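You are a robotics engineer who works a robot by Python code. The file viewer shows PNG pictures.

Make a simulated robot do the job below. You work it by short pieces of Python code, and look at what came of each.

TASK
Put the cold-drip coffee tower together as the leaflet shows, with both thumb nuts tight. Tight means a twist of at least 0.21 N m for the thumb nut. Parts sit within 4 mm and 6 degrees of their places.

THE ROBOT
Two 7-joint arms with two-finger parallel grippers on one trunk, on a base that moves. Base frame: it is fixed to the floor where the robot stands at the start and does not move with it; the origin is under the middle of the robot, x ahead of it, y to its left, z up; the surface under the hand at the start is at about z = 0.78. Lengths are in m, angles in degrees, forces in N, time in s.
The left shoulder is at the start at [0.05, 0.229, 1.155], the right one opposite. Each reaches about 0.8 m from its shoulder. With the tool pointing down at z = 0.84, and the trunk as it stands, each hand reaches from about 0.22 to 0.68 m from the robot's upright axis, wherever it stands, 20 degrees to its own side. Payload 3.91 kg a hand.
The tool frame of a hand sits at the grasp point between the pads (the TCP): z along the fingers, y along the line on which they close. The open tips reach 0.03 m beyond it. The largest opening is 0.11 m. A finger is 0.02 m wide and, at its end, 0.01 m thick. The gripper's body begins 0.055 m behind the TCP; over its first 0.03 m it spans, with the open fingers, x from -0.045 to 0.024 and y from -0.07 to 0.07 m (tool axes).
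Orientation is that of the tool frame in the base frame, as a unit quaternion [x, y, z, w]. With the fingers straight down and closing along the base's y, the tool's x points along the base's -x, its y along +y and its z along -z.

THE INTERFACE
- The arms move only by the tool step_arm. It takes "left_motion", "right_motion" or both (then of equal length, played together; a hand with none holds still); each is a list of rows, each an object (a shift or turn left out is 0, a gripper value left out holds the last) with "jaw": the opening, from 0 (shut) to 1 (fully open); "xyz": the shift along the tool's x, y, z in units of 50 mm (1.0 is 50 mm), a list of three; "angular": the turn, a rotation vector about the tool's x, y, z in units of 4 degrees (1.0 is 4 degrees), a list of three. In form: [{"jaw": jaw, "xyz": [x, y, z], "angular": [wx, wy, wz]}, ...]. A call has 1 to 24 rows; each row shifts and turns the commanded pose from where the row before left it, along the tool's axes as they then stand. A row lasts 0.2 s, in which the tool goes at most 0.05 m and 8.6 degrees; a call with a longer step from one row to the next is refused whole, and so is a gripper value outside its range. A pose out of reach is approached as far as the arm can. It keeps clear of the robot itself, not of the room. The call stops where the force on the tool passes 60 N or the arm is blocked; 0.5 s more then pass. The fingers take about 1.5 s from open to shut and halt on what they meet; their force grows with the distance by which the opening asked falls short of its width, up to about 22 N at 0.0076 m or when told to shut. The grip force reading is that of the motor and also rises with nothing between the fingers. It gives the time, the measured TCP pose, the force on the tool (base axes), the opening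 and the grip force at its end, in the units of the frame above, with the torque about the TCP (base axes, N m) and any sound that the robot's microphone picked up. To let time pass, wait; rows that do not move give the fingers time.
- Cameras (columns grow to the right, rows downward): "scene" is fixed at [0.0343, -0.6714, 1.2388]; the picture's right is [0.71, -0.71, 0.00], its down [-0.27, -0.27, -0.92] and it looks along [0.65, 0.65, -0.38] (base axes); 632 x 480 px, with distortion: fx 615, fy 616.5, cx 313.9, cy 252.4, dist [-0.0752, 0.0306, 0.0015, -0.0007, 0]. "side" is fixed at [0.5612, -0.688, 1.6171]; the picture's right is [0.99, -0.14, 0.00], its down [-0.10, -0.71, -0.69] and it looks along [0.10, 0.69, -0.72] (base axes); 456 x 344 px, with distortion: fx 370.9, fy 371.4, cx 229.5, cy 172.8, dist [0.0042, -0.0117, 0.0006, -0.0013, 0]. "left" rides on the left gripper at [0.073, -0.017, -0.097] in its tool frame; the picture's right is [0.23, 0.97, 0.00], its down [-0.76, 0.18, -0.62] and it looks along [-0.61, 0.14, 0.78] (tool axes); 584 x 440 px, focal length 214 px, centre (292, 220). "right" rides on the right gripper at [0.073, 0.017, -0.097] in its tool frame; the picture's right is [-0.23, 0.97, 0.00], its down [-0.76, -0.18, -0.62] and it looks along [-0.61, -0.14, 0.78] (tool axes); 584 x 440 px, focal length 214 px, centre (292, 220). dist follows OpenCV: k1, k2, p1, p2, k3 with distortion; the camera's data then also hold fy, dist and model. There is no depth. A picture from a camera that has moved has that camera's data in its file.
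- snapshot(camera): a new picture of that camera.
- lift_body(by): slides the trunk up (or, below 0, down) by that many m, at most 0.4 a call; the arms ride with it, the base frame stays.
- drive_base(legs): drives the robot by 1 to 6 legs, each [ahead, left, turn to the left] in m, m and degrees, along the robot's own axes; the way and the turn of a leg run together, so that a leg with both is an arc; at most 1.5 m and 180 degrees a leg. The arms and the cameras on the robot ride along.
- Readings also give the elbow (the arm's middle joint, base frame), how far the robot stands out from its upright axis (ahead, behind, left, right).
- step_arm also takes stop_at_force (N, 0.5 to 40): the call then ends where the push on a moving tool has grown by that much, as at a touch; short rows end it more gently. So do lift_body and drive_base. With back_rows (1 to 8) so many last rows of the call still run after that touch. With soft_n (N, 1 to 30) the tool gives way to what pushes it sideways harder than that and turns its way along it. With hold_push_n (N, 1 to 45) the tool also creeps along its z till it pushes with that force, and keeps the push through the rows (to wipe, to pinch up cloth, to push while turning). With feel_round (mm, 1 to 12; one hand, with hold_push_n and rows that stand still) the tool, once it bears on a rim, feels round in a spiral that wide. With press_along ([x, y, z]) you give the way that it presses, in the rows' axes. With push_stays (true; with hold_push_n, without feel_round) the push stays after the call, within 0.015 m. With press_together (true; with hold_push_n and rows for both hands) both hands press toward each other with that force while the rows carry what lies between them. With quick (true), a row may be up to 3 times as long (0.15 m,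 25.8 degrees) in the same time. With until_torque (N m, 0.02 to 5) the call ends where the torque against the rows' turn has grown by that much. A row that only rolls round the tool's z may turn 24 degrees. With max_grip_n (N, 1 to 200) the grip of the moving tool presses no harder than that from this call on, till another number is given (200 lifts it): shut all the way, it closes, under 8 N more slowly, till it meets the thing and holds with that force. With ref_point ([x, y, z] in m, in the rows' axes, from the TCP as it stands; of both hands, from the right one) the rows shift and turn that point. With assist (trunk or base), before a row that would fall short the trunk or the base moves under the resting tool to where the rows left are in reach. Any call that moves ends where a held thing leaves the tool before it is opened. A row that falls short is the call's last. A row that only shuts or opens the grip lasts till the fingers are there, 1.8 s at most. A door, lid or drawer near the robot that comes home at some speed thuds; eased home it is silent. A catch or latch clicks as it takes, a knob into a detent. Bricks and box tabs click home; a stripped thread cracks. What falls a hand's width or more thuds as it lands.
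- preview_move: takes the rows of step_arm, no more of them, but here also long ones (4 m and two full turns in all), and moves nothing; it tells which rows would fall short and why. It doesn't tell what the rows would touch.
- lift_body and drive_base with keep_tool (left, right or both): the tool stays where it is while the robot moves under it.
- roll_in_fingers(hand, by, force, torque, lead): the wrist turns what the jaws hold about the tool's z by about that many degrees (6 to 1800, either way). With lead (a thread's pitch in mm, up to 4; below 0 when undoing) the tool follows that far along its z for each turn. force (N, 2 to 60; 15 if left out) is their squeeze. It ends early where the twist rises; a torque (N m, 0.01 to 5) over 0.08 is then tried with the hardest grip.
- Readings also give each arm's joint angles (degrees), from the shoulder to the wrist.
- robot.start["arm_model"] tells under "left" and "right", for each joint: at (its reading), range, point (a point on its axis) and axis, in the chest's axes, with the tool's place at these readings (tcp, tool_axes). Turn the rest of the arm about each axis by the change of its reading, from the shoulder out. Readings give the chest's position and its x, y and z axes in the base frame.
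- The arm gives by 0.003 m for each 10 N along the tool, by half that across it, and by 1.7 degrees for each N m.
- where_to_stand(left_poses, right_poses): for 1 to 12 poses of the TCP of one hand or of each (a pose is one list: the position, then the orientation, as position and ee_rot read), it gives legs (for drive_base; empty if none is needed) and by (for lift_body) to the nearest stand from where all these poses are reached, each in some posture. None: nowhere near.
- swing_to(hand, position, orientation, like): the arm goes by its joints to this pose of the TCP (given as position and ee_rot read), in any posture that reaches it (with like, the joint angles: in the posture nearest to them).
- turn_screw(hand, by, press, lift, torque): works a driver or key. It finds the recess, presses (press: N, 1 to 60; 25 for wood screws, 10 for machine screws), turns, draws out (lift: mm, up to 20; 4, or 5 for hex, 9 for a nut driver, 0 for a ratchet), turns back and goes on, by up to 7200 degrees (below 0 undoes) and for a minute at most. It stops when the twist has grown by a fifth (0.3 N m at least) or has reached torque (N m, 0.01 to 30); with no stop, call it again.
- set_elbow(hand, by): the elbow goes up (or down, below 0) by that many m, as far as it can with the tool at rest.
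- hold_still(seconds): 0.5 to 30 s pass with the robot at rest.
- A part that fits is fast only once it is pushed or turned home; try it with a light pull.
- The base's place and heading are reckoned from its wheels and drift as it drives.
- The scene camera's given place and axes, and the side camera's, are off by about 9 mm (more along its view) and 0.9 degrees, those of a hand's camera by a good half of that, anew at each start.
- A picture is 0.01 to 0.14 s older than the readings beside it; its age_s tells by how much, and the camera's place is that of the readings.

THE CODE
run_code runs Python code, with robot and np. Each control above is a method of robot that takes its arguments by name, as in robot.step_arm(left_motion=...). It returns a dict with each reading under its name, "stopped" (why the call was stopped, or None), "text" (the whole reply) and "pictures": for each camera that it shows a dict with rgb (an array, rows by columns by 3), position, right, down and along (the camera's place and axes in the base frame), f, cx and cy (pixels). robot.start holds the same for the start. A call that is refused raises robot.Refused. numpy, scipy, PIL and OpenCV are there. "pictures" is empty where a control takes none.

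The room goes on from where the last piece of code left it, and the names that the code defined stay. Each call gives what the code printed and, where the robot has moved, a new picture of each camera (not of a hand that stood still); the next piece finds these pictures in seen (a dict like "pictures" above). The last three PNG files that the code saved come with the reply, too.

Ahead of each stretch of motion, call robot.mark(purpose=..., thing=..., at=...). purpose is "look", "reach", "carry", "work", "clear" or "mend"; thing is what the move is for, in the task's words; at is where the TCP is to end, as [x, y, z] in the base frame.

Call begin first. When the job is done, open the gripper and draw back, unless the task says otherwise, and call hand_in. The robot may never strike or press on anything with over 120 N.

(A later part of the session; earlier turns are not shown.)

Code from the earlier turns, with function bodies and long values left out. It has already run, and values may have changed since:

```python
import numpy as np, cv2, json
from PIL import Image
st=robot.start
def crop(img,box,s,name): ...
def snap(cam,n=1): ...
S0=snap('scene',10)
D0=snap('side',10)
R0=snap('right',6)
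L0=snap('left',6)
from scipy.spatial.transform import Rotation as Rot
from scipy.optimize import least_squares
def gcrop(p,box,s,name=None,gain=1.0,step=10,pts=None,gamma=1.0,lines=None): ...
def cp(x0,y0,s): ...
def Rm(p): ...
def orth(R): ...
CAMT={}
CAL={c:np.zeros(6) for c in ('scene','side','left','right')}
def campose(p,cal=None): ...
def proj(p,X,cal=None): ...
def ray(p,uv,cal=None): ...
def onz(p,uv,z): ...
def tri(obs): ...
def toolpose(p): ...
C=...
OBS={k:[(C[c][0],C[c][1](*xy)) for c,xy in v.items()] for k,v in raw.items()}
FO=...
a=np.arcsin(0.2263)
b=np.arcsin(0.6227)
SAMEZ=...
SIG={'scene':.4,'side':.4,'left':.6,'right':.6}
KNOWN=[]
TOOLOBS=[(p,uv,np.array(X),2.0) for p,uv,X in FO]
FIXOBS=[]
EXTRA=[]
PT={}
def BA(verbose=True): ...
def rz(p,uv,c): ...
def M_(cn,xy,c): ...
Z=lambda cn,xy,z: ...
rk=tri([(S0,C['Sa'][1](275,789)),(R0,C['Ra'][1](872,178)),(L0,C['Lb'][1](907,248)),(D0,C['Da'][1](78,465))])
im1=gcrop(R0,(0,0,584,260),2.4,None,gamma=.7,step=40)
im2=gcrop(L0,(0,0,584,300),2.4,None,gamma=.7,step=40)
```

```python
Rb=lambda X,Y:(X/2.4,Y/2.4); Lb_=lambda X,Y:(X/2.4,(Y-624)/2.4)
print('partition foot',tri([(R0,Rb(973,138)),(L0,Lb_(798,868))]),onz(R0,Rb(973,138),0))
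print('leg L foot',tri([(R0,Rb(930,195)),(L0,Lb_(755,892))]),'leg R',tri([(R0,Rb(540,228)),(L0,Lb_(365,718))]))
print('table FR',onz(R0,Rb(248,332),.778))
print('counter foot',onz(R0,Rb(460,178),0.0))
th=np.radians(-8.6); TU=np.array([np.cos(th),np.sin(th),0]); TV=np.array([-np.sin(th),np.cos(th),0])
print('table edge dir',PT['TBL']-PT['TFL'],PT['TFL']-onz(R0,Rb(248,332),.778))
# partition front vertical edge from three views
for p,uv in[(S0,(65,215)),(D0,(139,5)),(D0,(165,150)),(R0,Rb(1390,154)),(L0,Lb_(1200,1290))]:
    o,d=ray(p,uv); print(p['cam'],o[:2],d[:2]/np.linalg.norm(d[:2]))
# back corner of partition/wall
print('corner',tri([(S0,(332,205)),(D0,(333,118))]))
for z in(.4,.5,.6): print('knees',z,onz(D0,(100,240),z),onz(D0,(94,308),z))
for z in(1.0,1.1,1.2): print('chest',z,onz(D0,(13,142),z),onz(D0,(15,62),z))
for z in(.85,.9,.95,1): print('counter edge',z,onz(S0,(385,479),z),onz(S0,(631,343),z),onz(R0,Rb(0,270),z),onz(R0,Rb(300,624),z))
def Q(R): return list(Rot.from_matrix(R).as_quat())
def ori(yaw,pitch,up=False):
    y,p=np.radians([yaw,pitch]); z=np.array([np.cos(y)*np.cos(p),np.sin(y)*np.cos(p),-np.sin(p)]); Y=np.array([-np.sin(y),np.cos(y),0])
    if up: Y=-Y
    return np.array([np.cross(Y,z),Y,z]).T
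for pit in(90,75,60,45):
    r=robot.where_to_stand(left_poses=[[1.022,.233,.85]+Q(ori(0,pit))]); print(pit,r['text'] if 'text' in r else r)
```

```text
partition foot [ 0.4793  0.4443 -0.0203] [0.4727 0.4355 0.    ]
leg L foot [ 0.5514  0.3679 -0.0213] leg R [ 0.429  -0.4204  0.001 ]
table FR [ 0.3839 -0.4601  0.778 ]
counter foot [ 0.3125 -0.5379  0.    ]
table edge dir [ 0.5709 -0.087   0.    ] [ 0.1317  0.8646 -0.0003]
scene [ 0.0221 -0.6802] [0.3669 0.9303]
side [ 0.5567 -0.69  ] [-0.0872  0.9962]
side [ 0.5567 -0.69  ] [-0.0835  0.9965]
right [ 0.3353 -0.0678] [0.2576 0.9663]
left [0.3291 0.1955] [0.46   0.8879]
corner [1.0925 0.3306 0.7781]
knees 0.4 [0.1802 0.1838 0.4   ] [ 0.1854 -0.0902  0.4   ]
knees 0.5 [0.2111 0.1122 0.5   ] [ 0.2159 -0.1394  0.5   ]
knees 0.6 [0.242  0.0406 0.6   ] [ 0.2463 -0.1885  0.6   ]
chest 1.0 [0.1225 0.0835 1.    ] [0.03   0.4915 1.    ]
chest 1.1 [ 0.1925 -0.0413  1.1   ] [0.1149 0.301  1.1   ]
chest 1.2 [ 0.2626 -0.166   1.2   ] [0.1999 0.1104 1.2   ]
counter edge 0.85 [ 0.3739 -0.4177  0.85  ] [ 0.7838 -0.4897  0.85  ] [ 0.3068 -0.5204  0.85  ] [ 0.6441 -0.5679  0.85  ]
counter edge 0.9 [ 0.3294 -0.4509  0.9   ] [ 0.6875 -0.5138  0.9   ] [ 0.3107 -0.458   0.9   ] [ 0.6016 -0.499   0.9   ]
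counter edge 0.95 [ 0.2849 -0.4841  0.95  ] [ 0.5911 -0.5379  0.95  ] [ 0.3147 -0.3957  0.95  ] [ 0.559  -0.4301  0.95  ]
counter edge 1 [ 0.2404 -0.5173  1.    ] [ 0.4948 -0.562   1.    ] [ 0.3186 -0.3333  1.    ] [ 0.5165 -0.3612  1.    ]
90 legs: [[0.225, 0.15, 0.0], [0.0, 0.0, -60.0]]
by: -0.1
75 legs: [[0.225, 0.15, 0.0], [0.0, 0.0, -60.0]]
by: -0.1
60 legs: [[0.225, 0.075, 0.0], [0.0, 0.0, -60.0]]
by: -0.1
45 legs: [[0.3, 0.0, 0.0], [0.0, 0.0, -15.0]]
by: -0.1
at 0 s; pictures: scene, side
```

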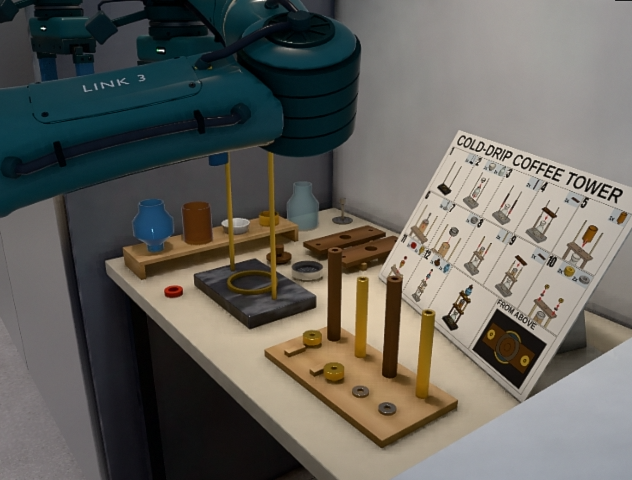

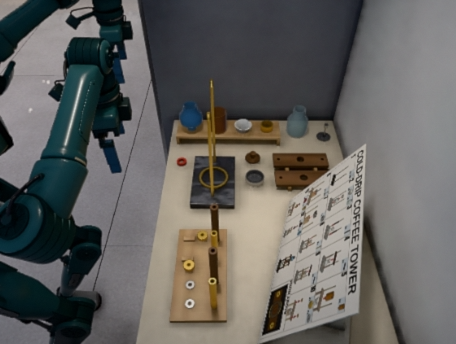

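```python
AM=st['arm_model']
def _rot(ax,a):
    K=np.array([[0,-ax[2],ax[1]],[ax[2],0,-ax[0]],[-ax[1],ax[0],0]]); return np.eye(3)+np.sin(a)*K+(1-np.cos(a))*K@K
ARM={}
for h in AM:
    m=AM[h]; ax=np.array(m['axis']); ax/=np.linalg.norm(ax,axis=1)[:,None]
    ARM[h]=dict(q0=np.array(m['at']),rng=np.array(m['range']),pt=np.array(m['point']),ax=ax,tcp=np.array(m['tcp']),R=orth(np.array(m['tool_axes']).T))
def fk(h,q,ch=(np.zeros(3),np.eye(3))):
    A=ARM[h]; R=ch[1].copy(); t=np.array(ch[0],float); P=[];X=[]
    d=np.radians(np.array(q)-A['q0'])
    for i in range(7):
        P.append(R@A['pt'][i]+t); X.append(R@A['ax'][i])
        Ri=_rot(A['ax'][i],d[i]); t=t+R@(A['pt'][i]-Ri@A['pt'][i]); R=R@Ri
    return R@A['tcp']+t,R@A['R'],np.array(P),np.array(X)
def jac(p,P,X): return np.vstack([np.cross(X,p-P).T,X.T])
def logR(R): return Rot.from_matrix(R).as_rotvec()
def ik(h,q,p,R,ch,it=40,null=None):
    A=ARM[h]; q=np.array(q,float); lo,hi=A['rng'].T
    for k in range(it):
        pp,RR,P,X=fk(h,q,ch); e=np.r_[p-pp,logR(R@RR.T)*.2]
        if np.linalg.norm(e)<2e-4 and k>0: break
        J=jac(pp,P,X); J[3:]*=.2
        dq=J.T@np.linalg.solve(J@J.T+1e-4*np.eye(6),e)
        qn=q+np.degrees(dq); bad=(qn<lo)|(qn>hi)
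        if bad.any():
            J[:,bad]=0; dq=J.T@np.linalg.solve(J@J.T+1e-4*np.eye(6),e)
        s=np.abs(dq).max()
        if s>.4: dq*=.4/s
        q=np.clip(q+np.degrees(dq),lo,hi)
    return q,np.linalg.norm(e)
def chest(x,y,hd,z=1.155): return (np.array([x,y,z]),Rot.from_euler('z',hd,degrees=True).as_matrix())
r=robot.preview_move(left_motion=[{'xyz':[-2,0,2],'angular':[0,8,0]}]); print(r)
r=robot.preview_move(right_motion=[{'xyz':[0,0,2],'angular':[0,0,40]},{'xyz':[6,0,2],'angular':[0,0,0]}]); print(r)
# gripper outline from own camera
for nm,uv,z in[('rail corner',C['Ra'][1](728,783),-.055),('rail corner2',(108,305),-.055),('carrier',C['Ra'][1](810,738),-.04),('carrier2',C['Ra'][1](935,855),-.055)]:
    o,d=ray(R0,uv); t,R=toolpose(R0); o=R.T@(o-t); d=R.T@d; print(nm,o+d*(z-o[2])/d[2])
for uv in[C['Ra'][1](*q) for q in[(330,355),(420,450),(490,455),(580,550),(650,605),(770,730)]]:
    o,d=ray(R0,uv); t,R=toolpose(R0); o=R.T@(o-t); d=R.T@d; print('finger outer',o+d*(0.01-o[0])/d[0])
t,R=toolpose(R0)
for nm,p,uv in[('cam',S0,(84,26)),('cam',S0,(101,11)),('cam',S0,(117,29)),('cam',S0,(101,44)),('stalk',S0,(146,15)),('wrist',S0,(149,28)),('wrist',S0,(207,28)),('body',S0,(137,38)),('body',S0,(137,60))]:
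    o,d=ray(p,uv); o=R.T@(o-t); d=R.T@d; c=np.array([.075,.017]) if nm=='cam' else np.zeros(2)
    s=np.dot(c-o[:2],d[:2])/np.dot(d[:2],d[:2]); print(nm,o+s*d)
t,R=toolpose(L0)
for uv in[(131,23),(131,38),(122,38),(122,22),(99,25),(99,38),(65,21),(75,28),(80,20),(70,14)]:
    o,d=ray(D0,uv); o=R.T@(o-t); d=R.T@d; print('Lbody',uv,o+d*(-0.015-o[1])/d[1])
```

```text
{'stopped': None, 'text': 'every row is in reach', 'every row is in reach': '', 'pictures': {}}
{'stopped': None, 'text': 'right hand would fall short: row 2 (row 2: the arm is stretched; short by 0.079 m and 0.0 degrees; no clear posture reaches the last pose from here; it does with the base 0.2 m ahead and 0.0 to the left; with assist the robot looks for a place from which the rows are in reach)', 'right hand would fall short': 'row 2 (row 2: the arm is stretched; short by 0.079 m and 0.0 degrees; no clear posture reaches the last pose from here; it does with the base 0.2 m ahead and 0.0 to the left; with assist the robot looks for a place from which the rows are in reach)', 'pictures': {}}
rail corner [ 0.0232  0.0532 -0.055 ]
rail corner2 [ 0.0206 -0.0597 -0.055 ]
carrier [ 0.008   0.0716 -0.04  ]
carrier2 [ 0.0144  0.0661 -0.055 ]
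finger outer [0.01   0.0629 0.0268]
finger outer [0.01   0.0631 0.0027]
finger outer [ 0.01    0.0683 -0.0006]
finger outer [ 0.01    0.0678 -0.0176]
finger outer [ 0.01    0.0686 -0.0259]
finger outer [ 0.01    0.0681 -0.0405]
cam [ 0.0938  0.0258 -0.1111]
cam [ 0.0775  0.0182 -0.125 ]
cam [ 0.0652  0.0119 -0.1074]
cam [ 0.0806  0.0198 -0.0932]
stalk [ 0.0278  0.0162 -0.1202]
wrist [ 0.0261  0.0153 -0.107 ]
wrist [-0.0254 -0.018  -0.106 ]
body [ 0.038   0.0213 -0.0971]
body [ 0.0399  0.0222 -0.0745]
Lbody (131, 23) [-0.0498 -0.015  -0.0958]
Lbody (131, 38) [-0.043  -0.015  -0.0591]
Lbody (122, 38) [-0.0218 -0.015  -0.0606]
Lbody (122, 22) [-0.0297 -0.015  -0.0995]
Lbody (99, 25) [ 0.024  -0.015  -0.0958]
Lbody (99, 38) [ 0.0317 -0.015  -0.0644]
Lbody (65, 21) [ 0.0966 -0.015  -0.11  ]
Lbody (75, 28) [ 0.0795 -0.015  -0.0923]
Lbody (80, 20) [ 0.0631 -0.015  -0.1102]
Lbody (70, 14) [ 0.081  -0.015  -0.1251]
at 0 s; pictures: scene, side
```

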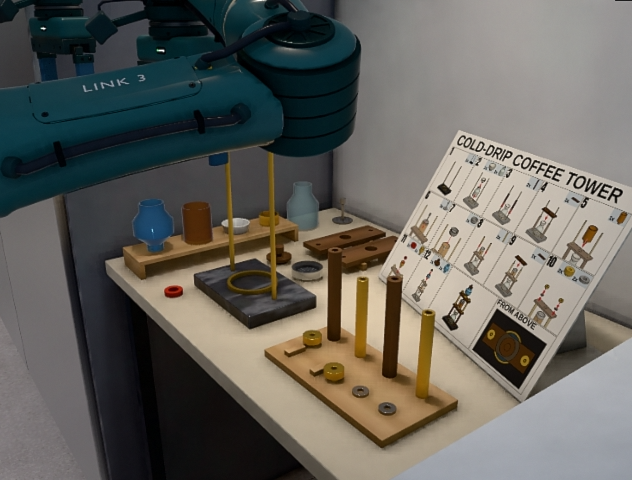

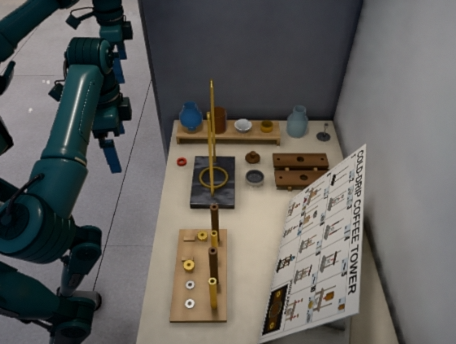

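```python
TC=np.array([0.6218,0.0735,0]); TYAW=-9.3
RT=Rot.from_euler('z',TYAW,degrees=True).as_matrix()
Wd=lambda u,v,z: TC+RT@np.array([u,v,z])
Tw=lambda X: (np.array(X)-TC)@RT
for k in PT: print(k,Tw(PT[k]),end=' | ')
print(); print('partition',Tw([0.463,.43,0]),Tw([1.0925,.3306,0]))
def sbox(P,lo,hi):
    lo=np.array(lo);hi=np.array(hi); q=np.abs(P-(lo+hi)/2)-(hi-lo)/2
    return np.linalg.norm(np.maximum(q,0),axis=1)+np.minimum(q.max(1),0)
def scyl(P,u,v,r,z0,z1):
    a=np.hypot(P[:,0]-u,P[:,1]-v)-r; b=np.abs(P[:,2]-(z0+z1)/2)-(z1-z0)/2
    return np.hypot(np.maximum(a,0),np.maximum(b,0))+np.minimum(np.maximum(a,b),0)
ENV={'table':('b',(-.16,-.565,.745),(.42,.31,.778)),'partition':('b',(-.22,.325,0),(.5,1.5,2.2)),'wall':('b',(.423,-1.5,0),(.6,1.5,2.5)),
 'counter':('b',(-.225,-1.5,0),(.5,-.567,.91)),'base':('b',(-.064,-.1,.778),(.064,.1,.801)),'rodL':('c',0,.07,.004,.8,1.099),'rodR':('c',0,-.07,.004,.8,1.099),
 'rack':('b',(-.135,.176,.778),(.217,.27,.813)),'tray':('b',(-.086,-.425,.778),(.046,-.176,.7885))}
def addc(n,r,z0,z1,k=None):
    u,v,_=Tw(PT[k or n]); ENV[n]=('c',u,v,r,z0,z1)
addc('globe',.039,.813,.88);addc('globe_n',.024,.88,.907,'globe');addc('chamber',.029,.813,.885);addc('funnel',.03,.813,.833);addc('valve',.022,.813,.835)
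addc('carafe',.037,.778,.84);addc('carafe_n',.022,.84,.877,'carafe');addc('filter',.007,.778,.833,'ftop');addc('lid',.024,.778,.794);addc('lid_k',.009,.778,.812,'lid');addc('sieve',.029,.778,.799);addc('gasket',.016,.778,.788)
for k in('br1','br2'): addc(k,.01,.788,.93)
for k in('bs1','bs2'): addc(k,.008,.788,.908)
for k in('nut1','nut2'): addc(k,.014,.788,.806)
ENV['shelfA']=('b',(.184,.057,.778),(.358,.118,.802)); ENV['shelfB']=('b',(.184,-.023,.778),(.358,.038,.802))
LF=[Tw(p) for p in([0.8386,-0.0277,0.782],[0.666,-0.4083,0.78],[0.9673,-0.0937,1.0412])]
e1=LF[1]-LF[0];e2=LF[2]-LF[0];l1,l2=np.linalg.norm(e1),np.linalg.norm(e2);e1=e1/l1;e2=e2-e1*(e1@e2);e2/=np.linalg.norm(e2)
ENV['leaflet']=('o',LF[0],np.array([e1,e2,np.cross(e1,e2)]).T,(-.003,0,-.006),(l1,l2+.003,.006))
def sdf(P,skip=()):
    P=Tw(P); D={}
    for k,e in ENV.items():
        if k in skip: continue
        D[k]=sbox(P,*e[1:]) if e[0]=='b' else scyl(P,*e[1:]) if e[0]=='c' else sbox((P-e[1])@e[2],*e[3:])
    return D
def boxpts(lo,hi,st_=.008):
    g=[np.linspace(a,b,max(2,int(np.ceil((b-a)/st_))+1)) for a,b in zip(lo,hi)]
    G=np.stack(np.meshgrid(*g,indexing='ij'),-1).reshape(-1,3)
    return G[(np.isclose(G,lo)|np.isclose(G,hi)).any(1)]
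_GB={}
def gpts(h,w):
    if h not in _GB:
        s=-1 if h=='left' else 1
        cam=boxpts((-.012,-.012,-.012),(.012,.012,.012))@CAMT[h][1].T+Rot.from_rotvec([0,0,s*a]).as_matrix()@np.array([.082,0,-.109])
        _GB[h]=np.vstack([boxpts((-.024,-.058,-.098),(.024,.058,-.055)),boxpts((-.046,-.03,-.098),(-.024,.03,-.057)),cam])
    f=np.vstack([boxpts((-.01,w/2,0),(.01,w/2+.01,.03)),boxpts((-.01,w/2,-.04),(.01,w/2+.014,0)),boxpts((-.012,w/2,-.055),(.012,w/2+.016,-.04))])
    return _GB[h],np.vstack([f,f*[1,-1,1]])
def armsph(P,X,p,R):
    S=[]
    for t in np.linspace(0,1,7): S.append(np.r_[P[1]+(P[3]-P[1])*t,.055])
    for t in(-.025,.025): S.append(np.r_[P[3]+X[3]*t,.06])
    for t in np.linspace(0.15,1,10): S.append(np.r_[P[3]+(P[5]-P[3])*t,.055-.017*t])
    for t in(-.018,.018): S.append(np.r_[P[5]+X[5]*t,.042])
    for z in(-.12,-.145,-.17): S.append(np.r_[p+R[:,2]*z,.037])
    return np.array(S)
def clear_arm(h,q,ch,skip=()):
    p,R,P,X=fk(h,q,ch); S=armsph(P,X,p,R); D=sdf(S[:,:3],skip)
    k=min(D,key=lambda k:(D[k]-S[:,3]).min()); best=((D[k]-S[:,3]).min(),k)
    L=(S[4:,:3]-ch[0])@ch[1]; d=(sbox(L,(-.1,-.13,-.55),(.13,.13,.12))-S[4:,3]).min()
    return (d,'self') if d<best[0] else best
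def clear_grip(h,p,R,w,skip=()):
    out=[]
    for G in gpts(h,w):
        D=sdf(G@R.T+p,skip); k=min(D,key=lambda k:D[k].min()); out.append((round(float(D[k].min()),4),k))
    return out
def pose(u,v,z,yaw,pitch,d=.018,up=False):
    R=ori(yaw+TYAW,pitch,up); return Wd(u,v,z)-R[:,2]*d,R
def swivel(h,p,R,ch,q0,n=14,skip=()):
    q,e=ik(h,q0,p,R,ch,80)
    if e>1e-3: return []
    out=[(q,)]; lo,hi=ARM[h]['rng'].T
    for sg in(1,-1):
        qq=q.copy(); prev=None
        for i in range(n):
            pp,RR,P,X=fk(h,qq,ch); nv=np.linalg.svd(jac(pp,P,X))[2][-1]
            if prev is None: nv=nv*sg*np.sign(nv[2])
            elif nv@prev<0: nv=-nv
            prev=nv; qn=qq+nv*12
            if ((qn<lo)|(qn>hi)).any(): break
            qq,e=ik(h,qn,p,R,ch,10)
            if e>1e-3: break
            out.append((qq,)) if sg>0 else out.insert(0,(qq,))
    return [(q,clear_arm(h,q,ch,skip),fk(h,q,ch)[2][3],np.minimum(q-lo,hi-q).min()) for q, in out]
KEY={'carafe pick':((.277,.251,.865,12,55),.065,('carafe_n',)),'carafe place':((0,0,.888,0,55),.065,()),'carafe pre':((-.07,0,.9,0,55),.05,()),
'funnel pick':((.089,.219,.831,5,72),.075,('funnel',)),'funnel place':((0,0,.92,0,72),.075,()),
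'A pick':((.195,.086,.798,1,55,.022),.07,('shelfA',)),'A above':((0,.076,1.115,-90,55,.022),.06,()),'A place':((0,.076,.9465,-90,55,.022),.07,()),
'chamber pick':((.005,.22,.868,0,75),.075,('chamber',)),'chamber place':((0,0,1.005,0,75),.075,()),
'filter pick':((.369,.223,.826,5,76,.023),.04,('filter',)),'filter place':((0,0,1.0,0,76,.023),.02,()),
'sieve pick':((.124,.013,.79,-80,85,.022),.075,('sieve',)),'B pick':((.25,.006,.798,1,80,.023),.07,('shelfB',)),'B place':((0,.02,1.0735,-90,80,.023),.07,()),
'valve pick':((.169,.222,.826,0,80,.022),.06,('valve',)),'gasket pick':((-.108,.087,.783,-60,90,.026),.05,('gasket',)),'globe pick':((-.085,.22,.897,0,70,.02),.07,('globe_n',)),'lid pick':((.121,.104,.805,-45,85,.023),.04,('lid_k',)),'lid place':((0,0,1.2,-45,85),.04,())}
for k,(ps,w,sk) in KEY.items(): print(k,clear_grip('left',*pose(*ps),w,sk))
def evalstand(x,y,hd,z,keys=KEY):
    ch=chest(x,y,hd,z); print('--- stand',x,y,hd,z,'L shoulder',Tw(ch[0]+ch[1]@[.05,.229,0]))
    for k,(ps,w,sk) in keys.items():
        p,R=pose(*ps); s=swivel('left',p,R,ch,[60,40,-40,80,60,-60,10])
        if not s: s=swivel('left',p,R,ch,ARM['left']['q0'])
        if not s: print('  ',k,'unreachable'); continue
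        b=max(s,key=lambda t:min(t[1][0],.04)+min(t[3],15)*.001)
        print('  ',k,np.round(b[0]),round(b[1][0],3),b[1][1],'elbow',np.round(Tw(b[2]),2),'ok %d/%d'%(sum(t[1][0]>.015 for t in s),len(s)))
evalstand(.19,.03,-25,1.2); evalstand(.22,0,-25,1.26)
```

```text
br1 [ 0.0139 -0.2126  0.9297] | bs1 [ 0.0154 -0.2721  0.9073] | br2 [ 0.0166 -0.3319  0.9296] | bs2 [ 0.0179 -0.3914  0.9073] | nut1 [-0.0207 -0.2069  0.8048] | nut2 [-0.0483 -0.2953  0.8052] | w1 [-0.0421 -0.342   0.7939] | w2 [-0.0384 -0.3886  0.7937] | tFL [-0.0852 -0.1793  0.7882] | tFR [-0.08   -0.4273  0.7883] | tBR [ 0.048  -0.4244  0.7884] | tBL [ 0.0436 -0.1771  0.7885] | bFL [-0.0641  0.0956  0.801 ] | bFR [-0.0632 -0.0998  0.8013] | bBR [ 0.0626 -0.1002  0.8011] | bBL [0.0624 0.0964 0.8012] | gasket [-0.1082  0.0868  0.7874] | A1 [0.2008 0.0851 0.802 ] | Ac [0.2705 0.0869 0.802 ] | A2 [0.3401 0.0872 0.8019] | B1 [0.2025 0.005  0.802 ] | Bc [0.2718 0.0068 0.802 ] | TFL [-0.1583  0.3095  0.7777] | TBL [0.4192 0.3159 0.7777] | rodLb [0.0001 0.0706 0.8017] | rodRb [-0.0001 -0.0707  0.8013] | sieve [0.124  0.013  0.7979] | lid [0.1214 0.1042 0.8112] | globe [-0.0843  0.2202  0.9066] | chamber [0.0049 0.2197 0.8841] | funnel [0.0893 0.2186 0.8326] | valve [0.17   0.2216 0.8342] | carafe [0.2777 0.2508 0.8763] | ftop [0.3704 0.224  0.8321] | fdisc [0.369  0.2217 0.7815] | 
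partition [-0.2143  0.3262  0.    ] [0.423  0.3298 0.    ]
carafe pick [(0.0219, 'partition'), (0.0094, 'carafe')]
carafe place [(0.0212, 'rodL'), (0.0196, 'rodL')]
carafe pre [(0.0813, 'rodL'), (0.0611, 'rodR')]
funnel pick [(0.0124, 'chamber'), (0.0035, 'rack')]
funnel place [(0.008, 'rodR'), (0.0137, 'rodR')]
A pick [(0.034, 'rodL'), (0.0028, 'shelfB')]
A above [(0.0913, 'rodL'), (0.0273, 'rodL')]
A place [(0.0096, 'rodL'), (0.031, 'rodL')]
chamber pick [(0.0345, 'globe_n'), (0.0408, 'rack')]
chamber place [(0.008, 'rodR'), (0.0129, 'rodL')]
filter pick [(0.0262, 'wall'), (0.0368, 'carafe')]
filter place [(0.008, 'rodL'), (0.0401, 'rodL')]
sieve pick [(0.0633, 'shelfA'), (0.0032, 'table')]
B pick [(0.0256, 'leaflet'), (0.0058, 'shelfA')]
B place [(0.0481, 'rodL'), (0.0455, 'rodL')]
valve pick [(0.045, 'partition'), (0.0034, 'rack')]
gasket pick [(0.0457, 'globe'), (0.001, 'table')]
globe pick [(0.047, 'partition'), (0.0042, 'globe')]
lid pick [(0.0488, 'chamber'), (0.0032, 'lid')]
lid place [(0.1723, 'rodL'), (0.0972, 'rodL')]
--- stand 0.19 0.03 -25 1.2 L shoulder [-0.309   0.0942  1.2   ]
   carafe pick [ 36.  11.  37.  73.  -6. -73. -12.] 0.025 rodL elbow [-0.11  0.11  0.96] ok 1/26
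   carafe place [ 106.   39. -146.  138.   29.  -73.  134.] 0.038 partition elbow [-0.03  0.21  1.25] ok 2/15
   carafe pre unreachable
   funnel pick [  12.    3.   38.  107.    1. -102.  -17.] 0.025 globe_n elbow [-0.22  0.1   0.9 ] ok 3/27
   funnel place [ 119.   45. -143.  134.   62.  -58.  109.] 0.008 partition elbow [-0.05  0.24  1.3 ] ok 0/15
   A pick [ 15.  37. -22.  94.  18. -67.  40.] 0.002 partition elbow [-0.18  0.25  0.96] ok 0/25
   A above [  6. 132. -16. 120. 164. -53. -81.] -0.031 partition elbow [-0.25  0.32  1.4 ] ok 0/22
   A place [ -5.  99. -16. 121. 120. -45. -63.] -0.084 partition elbow [-0.2   0.38  1.24] ok 0/22
   chamber pick [-42. 143. -26. 125.  -8. -12. 159.] 0.01 partition elbow [-0.09  0.23  1.37] ok 0/27
   chamber place [ 138.   46. -143.  135.   87.  -59.   94.] -0.006 partition elbow [-0.1   0.26  1.35] ok 0/13
   filter pick unreachable
   filter place [ 138.   46. -143.  134.   88.  -59.   93.] -0.006 partition elbow [-0.1   0.26  1.35] ok 0/13
   sieve pick [  86.   44. -122.   85.   93.  -50.  -24.] 0.023 rodL elbow [-0.03  0.23  1.17] ok 6/25
   B pick [  86.   27. -130.   53.  107.  -48.   42.] 0.014 rodL elbow [-0.    0.14  1.17] ok 2/26
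   B place [  59.   57.  -35.  124.   94. -113.  -14.] -0.044 partition elbow [-0.09  0.3   1.12] ok 0/14
   valve pick [  31.    8.   38.   82.  -10. -102.  -25.] 0.028 rodL elbow [-0.13  0.1   0.95] ok 2/26
   gasket pick [ -21.   31.   -4.  132.   28. -104.  -21.] 0.055 rodL elbow [-0.34  0.27  0.94] ok 2/19
   globe pick unreachable
   lid pick [ 19.  36. -13.  91.  41. -98. -18.] 0.006 partition elbow [-0.16  0.24  0.97] ok 0/25
   lid place [ 166.   40. -144.  113.  138.  -77.   13.] -0.005 partition elbow [-0.18  0.26  1.43] ok 0/10
--- stand 0.22 0 -25 1.26 L shoulder [-0.2745  0.0695  1.26  ]
   carafe pick [ 23.  16.  32.  73.   5. -67.  -8.] 0.04 partition elbow [-0.12  0.13  1.  ] ok 6/26
   carafe place [-21.  24. -18. 136. -10. -83.  45.] 0.059 self elbow [-0.32  0.21  0.99] ok 4/18
   carafe pre unreachable
   funnel pick [-10.  22.  25. 105.  23. -86.   3.] 0.041 chamber elbow [-0.27  0.2   0.98] ok 5/26
   funnel place [  -5.   27.  -16.  137.   14. -108.   45.] 0.035 rodL elbow [-0.24  0.2   0.98] ok 3/19
   A pick [  83.   50. -140.   92.   18.  -37.  118.] 0.016 partition elbow [-0.01  0.23  1.22] ok 1/25
   A above [ 17. 124. -32. 128. 150. -49. -79.] -0.048 partition elbow [-0.23  0.33  1.42] ok 0/19
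   A place [-25. 113. -21. 121. 150. -23. -97.] -0.077 partition elbow [-0.13  0.33  1.36] ok 0/20
   chamber pick [-55. 136. -25. 122. -22. -21. 167.] 0.011 partition elbow [-0.03  0.23  1.37] ok 0/26
   chamber place unreachable
   filter pick unreachable
   filter place unreachable
   sieve pick [  83.   44. -131.   86.   90.  -39.  -21.] 0.028 rodL elbow [0.   0.2  1.22] ok 9/24
   B pick [  81.   30. -131.   58.  101.  -41.   47.] 0.042 rodL elbow [0.02 0.13 1.2 ] ok 9/26
   B place [  33.   61.  -19.  134.   87. -110.  -18.] -0.047 partition elbow [-0.1   0.3   1.14] ok 0/16
   valve pick [ 12.  27.  18.  81.  22. -91.  -5.] 0.043 partition elbow [-0.16  0.19  1.  ] ok 6/26
   gasket pick [-33.  33.  -4. 127.  24. -88. -22.] 0.056 rodL elbow [-0.35  0.26  1.03] ok 6/25
   globe pick [ 114.  147. -141.  139.   42.  -64.   21.] 0.04 partition elbow [-0.44  0.3   1.14] ok 3/21
   lid pick [  8.  33.  -6.  91.  36. -91. -24.] 0.03 partition elbow [-0.18  0.22  1.  ] ok 3/25
   lid place [  86.   60.  -52.  128.  107. -114.   41.] -0.019 partition elbow [-0.04  0.27  1.26] ok 0/12
at 0 s; pictures: none, as the robot has not moved
```

```python
import time
def swang(P):
    s,e,w=P[1],P[3],P[5]; n=(w-s)/np.linalg.norm(w-s); up=np.array([0,0,1.])-n*n[2]; up/=np.linalg.norm(up); lf=np.cross(up,n)
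    return np.degrees(np.arctan2((e-s)@up,(e-s)@lf))
KEY={'carafe pick':((.277,.251,.865,12,58),.065,('carafe_n',)),'carafe high':((0,0,1.2,0,58),.05,()),'carafe place':((0,0,.888,0,58),.065,()),'carafe pre':((-.06,0,.93,0,58),.05,()),
'funnel pick':((.089,.219,.831,5,74),.075,('funnel',)),'funnel place':((0,0,.92,0,74),.075,()),
'A pick':((.26,.087,.798,0,90,.025),.07,('shelfA',)),'A above':((0,.01,1.115,-90,90,.025),.06,()),'A place':((0,.01,.9465,-90,90,.025),.07,()),
'chamber pick':((.005,.22,.868,0,85),.075,('chamber',)),'chamber place':((0,0,1.005,-60,85),.075,()),
'filter pick':((.369,.223,.826,5,80,.023),.04,('filter',)),'filter place':((0,0,1.0,-60,80,.023),.02,()),
'sieve pick':((.124,.013,.79,-80,90,.022),.075,('sieve',)),'B pick':((.26,.006,.798,1,90,.025),.07,('shelfB',)),
'valve pick':((.169,.222,.826,0,85,.022),.06,('valve',)),'gasket pick':((-.108,.087,.783,-60,90,.026),.05,('gasket',)),'globe pick':((-.085,.22,.897,0,80,.02),.07,('globe_n',)),'lid pick':((.121,.104,.805,-45,85,.023),.04,('lid_k',)),'lid place':((0,0,1.2,-45,85),.04,())}
def standfrom(us,vs,hr,z):
    hd=hr+TYAW; R=Rot.from_euler('z',hd,degrees=True).as_matrix(); c=Wd(us,vs,z)-R@[.05,.229,0]; return c,R
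def evalstand(us,vs,hr,z,keys=None):
    ch=standfrom(us,vs,hr,z); print('--- shoulder',us,vs,'hr',hr,z,'base',ch[0][:2],'uv',Tw(ch[0])[:2])
    for k,(ps,w,sk) in (keys or KEY).items():
        p,R=pose(*ps); s=[]
        for q0 in([90,45,-100,90,90,-70,20],[40,50,-60,120,60,-80,30]):
            s=swivel('left',p,R,ch,q0)
            if s: break
        if not s: print('  ',k,'unreachable'); continue
        print('  %-13s'%k,'q4',int(s[0][0][3]),' '.join('%d:%d%s'%(swang(fk('left',t[0],ch)[2]),t[1][0]*1000,'' if t[3]>4 else '!') for t in s if t[1][0]>0.012))
t0=time.time()
evalstand(-.25,-.05,-30,1.27); evalstand(-.30,-.05,-20,1.22); evalstand(-.22,-.08,-45,1.27); evalstand(-.21,.05,-45,1.25)
print(time.time()-t0)
```

```text
--- shoulder -0.25 -0.05 hr -30 1.27 base [ 0.1833 -0.081 ] uv [-0.4078 -0.2233]
  carafe pick   q4 58 54:37! 51:37 48:37 46:37 44:37 42:37 40:37 38:37 36:37 34:37 32:37 29:37 26:37 21:37 16:37 9:37 0:37 -8:37
   carafe high unreachable
  carafe place  q4 138 38:26 39:28 40:29 41:31 42:32 43:33 43:34 44:35 44:36 45:38 46:39 47:41 48:44 50:47 52:54 56:52 62:48 70:45!
   carafe pre unreachable
  funnel pick   q4 91 -33:43! -23:43 -14:43 -4:28 5:16! 14:12! 42:13 46:16 50:18 52:21 55:23 57:26 59:28 61:31 63:34 66:38 68:42 71:43 74:43 75:43 75:43 75:43
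  funnel place  q4 139 9:14! 14:13 18:13 21:15 23:17 26:19 28:21 30:24 32:26 34:29 36:33 38:37 41:36 44:35 48:34 53:33 58:32 64:31 69:30 75:30 80:31 85:31
  A pick        q4 39 60:38 54:32 48:25 41:19 35:12
  A above       q4 136 -18:17! -15:15 -12:13 -9:13 -6:13 -2:13 0:13 5:13 10:15 15:20 22:29 29:43 37:61 44:84 52:109!
  A place       q4 133 -12:18! -6:17 0:16 4:16 8:16 11:16 14:16 16:17 19:19 21:19 24:19 26:19 29:19 32:19 36:19 41:19 47:19 54:19 62:19 70:18 78:18
  chamber pick  q4 103 -18:45! -9:45 0:39 8:27 17:13 55:14 59:19 63:25 67:31 71:37 74:43 77:45 79:45 80:45 81:46 83:47
  chamber place q4 137 -37:33! -29:33 -22:27 -15:18 -10:12 17:13 21:16 25:21 30:28 35:33 40:33 47:33 54:33 61:33 68:33 73:33! 76:33!
   filter pick unreachable
  filter place  q4 138 -40:25! -32:25 -25:25 -18:19 25:15 29:21 35:25 40:25 46:25 53:25 60:25 66:25 71:25 73:25 75:25! 76:25! 77:25! 78:25! 78:25!
  sieve pick    q4 88 45:18! 41:13
  B pick        q4 47 54:48 48:38 41:28 35:18
  valve pick    q4 64 49:43 47:43 45:43 44:43 43:43 42:43 41:43 40:43 38:43 37:43 36:43 34:43 31:43 27:43 22:43 15:43 7:43
  gasket pick   q4 120 63:22! 65:25 66:27 67:29 68:30 69:31 69:32 70:33 71:34 71:36 72:37 73:39 74:41 75:43 77:45 79:46 82:46!
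   globe pick unreachable
  lid pick      q4 87 43:40 42:40 41:40 40:40 39:40 38:40 37:40 36:40 36:40 35:40 34:40 33:40 31:40 29:40 25:40 20:40 13:39 4:37
  lid place     q4 132 -22:19! -20:18! -17:16 -14:15 -11:15 -6:16 -1:15 5:17 12:24 20:35 28:53 36:76!
--- shoulder -0.3 -0.05 hr -20 1.22 base [ 0.162  -0.1026] uv [-0.4253 -0.2481]
  carafe pick   q4 47 49:37 44:37 39:37 34:37 29:37 25:37 20:37 15:37 11:37 6:37 0:37 -5:37 -11:37 -19:37 -27:37 -35:37 -44:37 -54:37 -63:30
  carafe high   q4 139 -26:19! -25:18 -24:17 -24:17 -23:16 -22:16 -22:15 -21:15 -20:15 -19:14 -18:14 -16:14 -13:16 -8:14 -2:17 5:31 13:52 22:78 30:105 38:133!
  carafe place  q4 139 18:14 19:14 20:14 21:15 22:15 22:16 23:16 23:17 24:17 25:18 26:19 27:20 28:21 30:24 33:28 37:36 43:48 50:60 58:60 65:60 72:60 79:60
   carafe pre unreachable
  funnel pick   q4 88 22:15! 25:14 27:14 28:14 30:15 31:15 32:15 33:16 34:16 35:17 36:17 38:18 39:19 41:21 44:24 48:28 53:34 59:43 64:43
  funnel place  q4 135 6:17 7:16 9:16 10:16 11:16 12:17 12:17 13:17 14:17 15:18 16:18 17:19 19:21 22:23 25:27 30:34 37:37 44:38 52:37 58:35 64:33 69:32 73:31! 77:30!
  A pick        q4 7 
  A above       q4 123 -10:27 -10:27 -11:27 -11:27 -11:27 -11:27 -11:27 -11:28 -11:28 -11:28 -12:28 -12:28 -12:28 -12:28 -13:28 -14:28! -17:30!
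  A place       q4 126 3:19 4:19 4:19 5:19 5:18 6:19 6:19 6:19 7:19 7:19 8:19 8:19 9:19 10:19 12:19 16:19 22:19 30:19 38:19
  chamber pick  q4 100 -50:45! -42:45 -33:45 -24:45 -16:45 -8:39 0:32 5:27 11:24 16:21 21:18 25:16 29:15 32:17 36:17 39:15 43:16 47:18 51:22 55:29 60:37 65:45 69:45 73:45 76:45
  chamber place q4 129 -7:18 -5:18 -3:18 -2:18 -1:19 0:19 0:19 1:19 2:19 3:18 4:18 6:18 8:18 10:19 14:21 19:25 25:33 33:33 41:33 48:33
   filter pick unreachable
  filter place  q4 130 -15:17 -11:14 -8:13 -5:12 -3:12 -1:13 0:13 1:13 3:13 4:12 6:12 8:13 11:13 14:15 18:19 23:25 30:25 37:25 44:25 51:25 57:25
  sieve pick    q4 83 
  B pick        q4 29 
  valve pick    q4 56 43:43 38:43 34:43 30:43 26:43 23:43 19:43 15:43 11:43 7:43 2:43 -2:43 -8:43 -15:43 -23:43 -31:43 -40:43 -49:43
  gasket pick   q4 123 34:14 37:14 39:12 43:12 45:13 46:14 47:15 49:17 50:19 52:22 55:26 58:32 63:41 67:45 72:45
  globe pick    q4 119 -22:45! -13:45 -5:45 2:45 10:45 18:45 25:45 32:45 38:45 45:45 51:45 57:45 63:45 68:45 71:45 74:45 75:45 77:46 78:47 78:48
  lid pick      q4 82 35:31 32:32 29:33 26:33 23:34 21:34 19:34 16:34 14:34 11:34 7:34 3:33 -1:32 -7:30 -14:27 -22:23 -30:18
  lid place     q4 118 -13:33! -15:34! -16:34! -17:34! -18:35!
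--- shoulder -0.22 -0.08 hr -45 1.27 base [ 0.1766 -0.0629] uv [-0.4173 -0.2066]
  carafe pick   q4 60 53:37! 56:37! 59:38 61:39 63:40!
   carafe high unreachable
  carafe place  q4 139 60:58 64:55 68:52 71:50 73:49 75:47 77:46 79:45 80:43 82:43 84:42 87:41 89:40 93:40 97:40 102:42!
   carafe pre unreachable
  funnel pick   q4 91 5:43! 15:38 24:36 34:37 43:37 52:41 60:43 66:43 69:43 71:43 72:43 73:43 73:43 73:43 74:43
  funnel place  q4 142 4:32! 12:33! 20:34! 27:35! 33:37! 38:38! 43:37! 48:36! 52:35! 56:33! 60:33! 64:32! 68:31! 71:31! 75:30! 80:30! 84:31! 89:31! 94:32!
  A pick        q4 50 66:68! 61:62 57:57 53:52 50:47 46:43 43:39 40:34 37:30 33:25 29:19 25:13
  A above       q4 140 -20:38! -14:34! -7:34! 0:34! 7:36! 14:43! 22:54!
  A place       q4 136 -14:19! -6:19 1:19 8:19 15:18 22:18 28:18 34:18 39:18 45:18 50:18 56:18 62:18 68:18 73:18 78:19 81:19 83:19 85:19 86:19 87:19 88:19 89:19 90:19 90:18 91:18
  chamber pick  q4 102 21:39! 30:34 39:35 48:35 56:39 63:45 68:45 72:45 75:45 78:46 79:46 81:48 82:49!
  chamber place q4 141 -21:33! -13:33! -5:33! 1:33! 8:33! 15:33! 22:33! 29:33! 36:33! 43:33! 50:33! 57:33! 64:33! 70:33! 75:33! 78:33! 80:33! 81:33! 82:33! 83:33! 83:33! 84:33!
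   filter pick unreachable
  filter place  q4 141 -8:25! 0:25! 6:25! 14:25! 21:25! 29:25! 36:25! 43:25! 50:25! 57:25! 64:25! 70:25! 73:25! 75:25! 76:25! 77:25! 77:25! 78:25! 78:25!
  sieve pick    q4 93 46:22 46:22 46:22 46:22 46:22 46:22 46:22 46:22 46:22 46:22 46:22 46:21 46:21 45:21 45:21 45:20 43:18
  B pick        q4 58 57:60! 52:60 48:59 44:51 40:44 36:37 33:31 30:24 26:17
  valve pick    q4 66 76:45! 74:44 73:44 71:44 68:44 66:43 63:43 59:43 54:43 49:43! 42:43! 34:43! 26:43! 17:43 7:43 -1:43 -11:43 -21:43 -30:43 -40:43 -49:37 -59:23!
  gasket pick   q4 120 96:39 98:36 99:34 100:32 101:30 102:29 103:27 104:25 105:24 105:22 106:20 108:18 109:15
  globe pick    q4 116 120:46 115:46 109:46 103:46 95:45 87:45 81:45 80:46 79:47 79:48 79:50 79:52 79:54 79:56 79:59 79:59 78:59 78:58 78:55 78:53 78:51 78:49 78:47 78:46 78:45
  lid pick      q4 90 36:36! 42:37 48:38 52:38 55:39 58:39 60:40 62:40 64:40 66:41 67:41 69:41 71:42 73:42 75:42 77:43 79:43
  lid place     q4 136 -19:35! -12:36 -4:36 3:40 11:51!
--- shoulder -0.21 0.05 hr -45 1.25 base [0.2075 0.0638] uv [-0.4073 -0.0766]
  carafe pick   q4 87 72:14
   carafe high unreachable
   carafe place unreachable
   carafe pre unreachable
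  funnel pick   q4 114 88:21!
   funnel place unreachable
  A pick        q4 68 48:71 43:64 39:59 36:54 32:51 29:48 26:45 23:43 20:42 17:40 13:40 8:40 3:41 -2:40 -9:40 -17:42 -26:48 -34:46
   A above unreachable
   A place unreachable
  chamber pick  q4 125 91:16
   chamber place unreachable
  filter pick   q4 20 70:41! 63:41 56:41 49:41 42:41 36:41 29:41 22:41 16:41 9:41 1:41 -5:40 -13:37 -21:33 -29:28 -38:24 -46:19 -55:15
   filter place unreachable
  sieve pick    q4 101 40:51! 36:49 34:43 31:38 29:34 27:31 25:28 23:25 21:23 19:20 17:18 14:15 11:13 -21:12
  B pick        q4 67 50:60! 44:60 39:60 34:60 29:60 25:60 21:60 16:60 12:56 7:51 3:46 -2:41 -8:35 -15:30 -22:25 -30:17
  valve pick    q4 91 74:16 77:24 80:32
  gasket pick   q4 134 
  globe pick    q4 141 111:13! 116:26! 120:39! 124:45! 129:45! 134:45! 140:45!
  lid pick      q4 105 58:17 64:36 71:54
  lid place     q4 138 
5.213605642318726
at 0 s; pictures: none, as the robot has not moved
```

```python
ENV['partition']=('b',(-.24,.325,0),(.5,1.5,2.2))
ODO=np.zeros(3)   # world = Rz(ODO[2]) * odo + ODO[:2]
def o2w(p,R=None,odo=None):
    o=ODO if odo is None else odo; Z=_rot(np.array([0,0,1.]),o[2]); p=Z@np.array(p,float)+[o[0],o[1],0]
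    return p if R is None else (p,Z@R)
LAST=dict(st); LOG=[]
def Qj(h): return np.array(LAST[h+'_joint angles'],float)
def CH(): return o2w(LAST['chest position'],orth(np.array(LAST['chest axes']).T))
def upd(r,show=True):
    for k,v in r.items():
        if k not in('pictures',): LAST[k]=v
    LOG.append({k:v for k,v in r.items() if k!='pictures'})
    if show: print(r['text'])
    return r
def twist(ch,leg,s):
    a_,l,t=leg; t=np.radians(t)*s; a_*=s;l*=s
    V=np.eye(2) if abs(t)<1e-6 else np.array([[np.sin(t),np.cos(t)-1],[1-np.cos(t),np.sin(t)]])/t
    d=V@[a_,l]; return ch[0]+ch[1]@np.r_[d,0],ch[1]@_rot(np.array([0,0,1.]),t)
def leg_to(ch,tg):
    d=ch[1].T@(tg[0]-ch[0]); t=logR(ch[1].T@tg[1])[2]
    V=np.eye(2) if abs(t)<1e-6 else np.array([[np.sin(t),np.cos(t)-1],[1-np.cos(t),np.sin(t)]])/t
    v=np.linalg.solve(V,d[:2]); return [round(float(v[0]),4),round(float(v[1]),4),round(float(np.degrees(t)),2)]
def simdrive(ch,legs,qs=None,w=None,skip=()):
    qs=qs or {h:Qj(h) for h in ARM}; out={}
    for leg in legs:
        for s in np.linspace(0,1,13):
            c=twist(ch,leg,s)
            for h in ARM:
                p,R,P,X=fk(h,qs[h],c); ca=clear_arm(h,qs[h],c,skip); cg=min(clear_grip(h,p,R,(w or {}).get(h,LAST[h+'_gripper_width']),skip))
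                dc=min(np.linalg.norm(S[:3]-S0['position'])-S[3] for S in armsph(P,X,p,R))
                for k,v in((h+' arm',ca),(h+' hand',cg),(h+' scenecam',(dc,''))):
                    if k not in out or v[0]<out[k][0]: out[k]=(round(float(v[0]),3),v[1])
        ch=c
    return ch,out
ch0=chest(0,0,0,1.235); tg=standfrom(-.325,-.055,-15,1.235); print(tg[0])
print(simdrive(ch0,[leg_to(ch0,tg)])[1],leg_to(ch0,tg))
l1=[0.02,-0.035,-24.3]; c1=twist(ch0,l1,1); l2=leg_to(c1,tg); print(l1,l2,simdrive(ch0,[l1,l2])[1])
```

```text
[ 0.1524 -0.1164  1.235 ]
{'left arm': (0.02, 'partition'), 'left hand': (0.087, 'rodR'), 'left scenecam': (0.732, ''), 'right arm': (0.156, 'self'), 'right hand': (0.188, 'rodR'), 'right scenecam': (0.216, '')} [0.1748, -0.0823, -24.3]
[0.02, -0.035, -24.3] [0.1601, -0.0136, 0.0] {'left arm': (0.042, 'partition'), 'left hand': (0.088, 'rodR'), 'left scenecam': (0.732, ''), 'right arm': (0.156, 'self'), 'right hand': (0.202, 'rodR'), 'right scenecam': (0.161, '')}
at 0 s; pictures: none, as the robot has not moved
```

```python
p_car,_=pose(.277,.251,.865,12,50)
robot.mark(purpose='reach',thing='carafe',at=[float(x) for x in p_car])
upd(robot.lift_body(by=0.08))
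upd(robot.drive_base(legs=[l1,l2]));
```

```text
time_s: 1.5
left_position: [0.4041, 0.2137, 1.2157]
left_ee_rot: [-0.001, 1.0, 0.0, -0.001]
left_force: [-0.6, 0.1, 0.2]
left_ft_torque: [-0.02, -0.01, -0.03]
left_gripper_width: 0.11
left_gripper_force: 0.1
left_joint angles: [109.8, 50.1, -82.8, 107.7, 109.7, -107.0, 61.4]
left_elbow: [0.2497, 0.4513, 1.3119]
right_position: [0.4088, -0.0838, 1.197]
right_ee_rot: [0.001, 1.0, 0.0, 0.001]
right_force: [0.4, -0.4, 0.6]
right_ft_torque: [-0.01, 0.03, 0.03]
right_gripper_width: 0.1099
right_gripper_force: 0.1
right_joint angles: [96.6, 26.9, -70.1, 102.0, -78.8, 110.9, -101.7]
right_elbow: [0.3316, -0.3518, 1.2752]
trunk travel left (down, up): [-0.455, 0.048]
robot x, y, heading: [0.0009, -0.0013, 0.2]
stands out: [0.454, 0.295, 0.518, 0.417]
chest position: [-0.0003, 0.0003, 1.2372]
chest axes: [[1.0, 0.0, -0.0003], [0.0, 1.0, -0.0001], [0.0003, 0.0001, 1.0]]
time_s: 4.7
left_position: [0.6117, -0.0874, 1.2163]
left_ee_rot: [0.207, 0.978, -0.001, 0.0]
left_force: [-1.1, 0.2, 0.2]
left_ft_torque: [-0.01, 0.02, -0.01]
left_gripper_width: 0.11
left_gripper_force: 0.0
left_joint angles: [109.9, 50.0, -82.8, 107.6, 109.8, -107.1, 61.4]
left_elbow: [0.5698, 0.1924, 1.3116]
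right_position: [0.4969, -0.3592, 1.1982]
right_ee_rot: [0.207, 0.978, -0.001, -0.001]
right_force: [-0.5, 0.4, 0.4]
right_ft_torque: [0.0, -0.04, -0.01]
right_gripper_width: 0.1099
right_gripper_force: 0.2
right_joint angles: [96.7, 26.9, -70.1, 102.0, -78.7, 111.0, -101.7]
right_elbow: [0.3196, -0.5749, 1.275]
trunk travel left (down, up): [-0.457, 0.046]
robot x, y, heading: [0.1585, -0.1124, -23.7]
stands out: [0.453, 0.295, 0.518, 0.417]
chest position: [0.1551, -0.1184, 1.2373]
chest axes: [[0.9147, -0.4042, 0.0004], [0.4042, 0.9147, 0.0], [-0.0004, 0.0002, 1.0]]
at 5 s; pictures: scene, right, left, side
```

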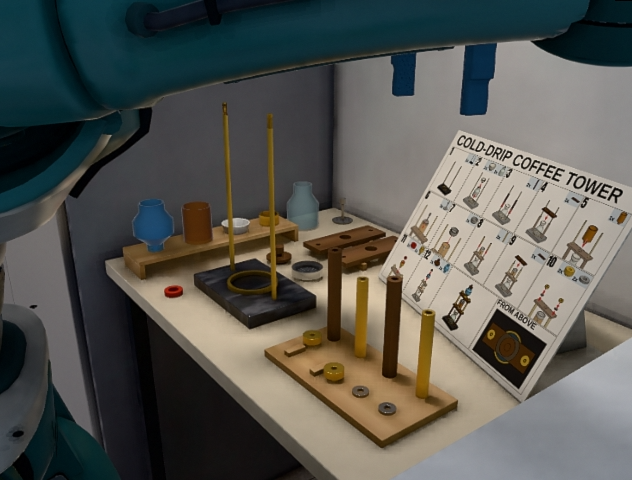

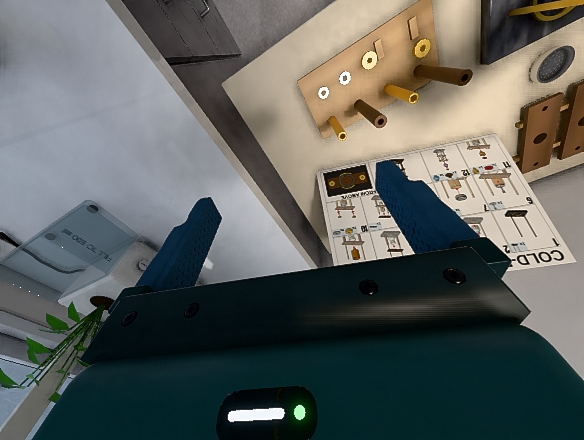

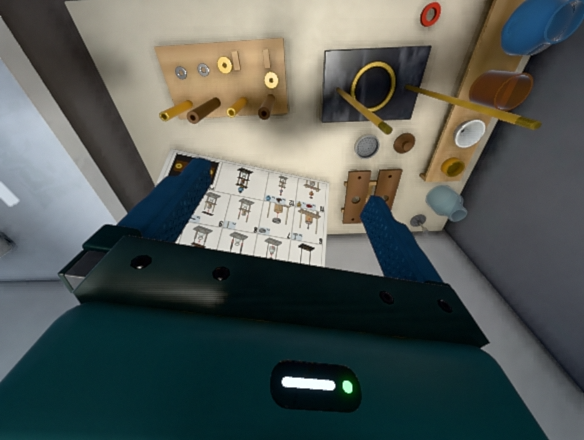

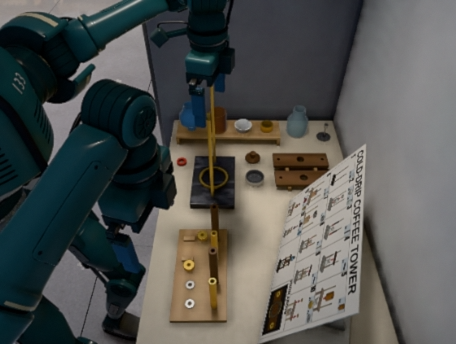

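```python
STAND=1
def grab(cam,n=4):
    p=snap(cam,n); p['cam']=cam; p['stand']=STAND; return p
for p in(S0,D0,L0,R0): p['stand']=0
S1=grab('scene',8); L1=grab('left'); R1=grab('right'); D1=grab('side')
for h,p in(('left',L1),('right',R1)):
    t,R=toolpose(p); pf,Rf,_,_=fk(h,Qj(h),CH()); print(h,t,pf,LAST[h+'_position'],np.degrees(logR(R@Rf.T)))
allp=np.array(list(PT.values()))
gcrop(S1,(210,90,290,150),14,'a.png',gamma=.75,step=10)
gcrop(L1,(310,0,550,240),5.5,'b.png',gamma=.8,step=20,pts=proj(L1,allp))
i1=gcrop(L1,(145,25,300,135),8,None,gamma=.8,step=20,pts=proj(L1,allp)); i2=gcrop(R1,(274,0,584,185),4,None,gamma=.8,step=20,pts=proj(R1,allp))
Image.fromarray(np.vstack([i1,i2])).save('c.png')
```

```text
left [ 0.6118 -0.0877  1.2151] [ 0.61   -0.0869  1.2171] [0.6117, -0.0874, 1.2163] [-0.0573 -0.0651  0.2166]
right [ 0.4958 -0.3609  1.1979] [ 0.4946 -0.3599  1.1984] [0.4969, -0.3592, 1.1982] [ 0.022  -0.1501 -0.0288]
at 5 s; pictures: a.png, b.png, c.png
```

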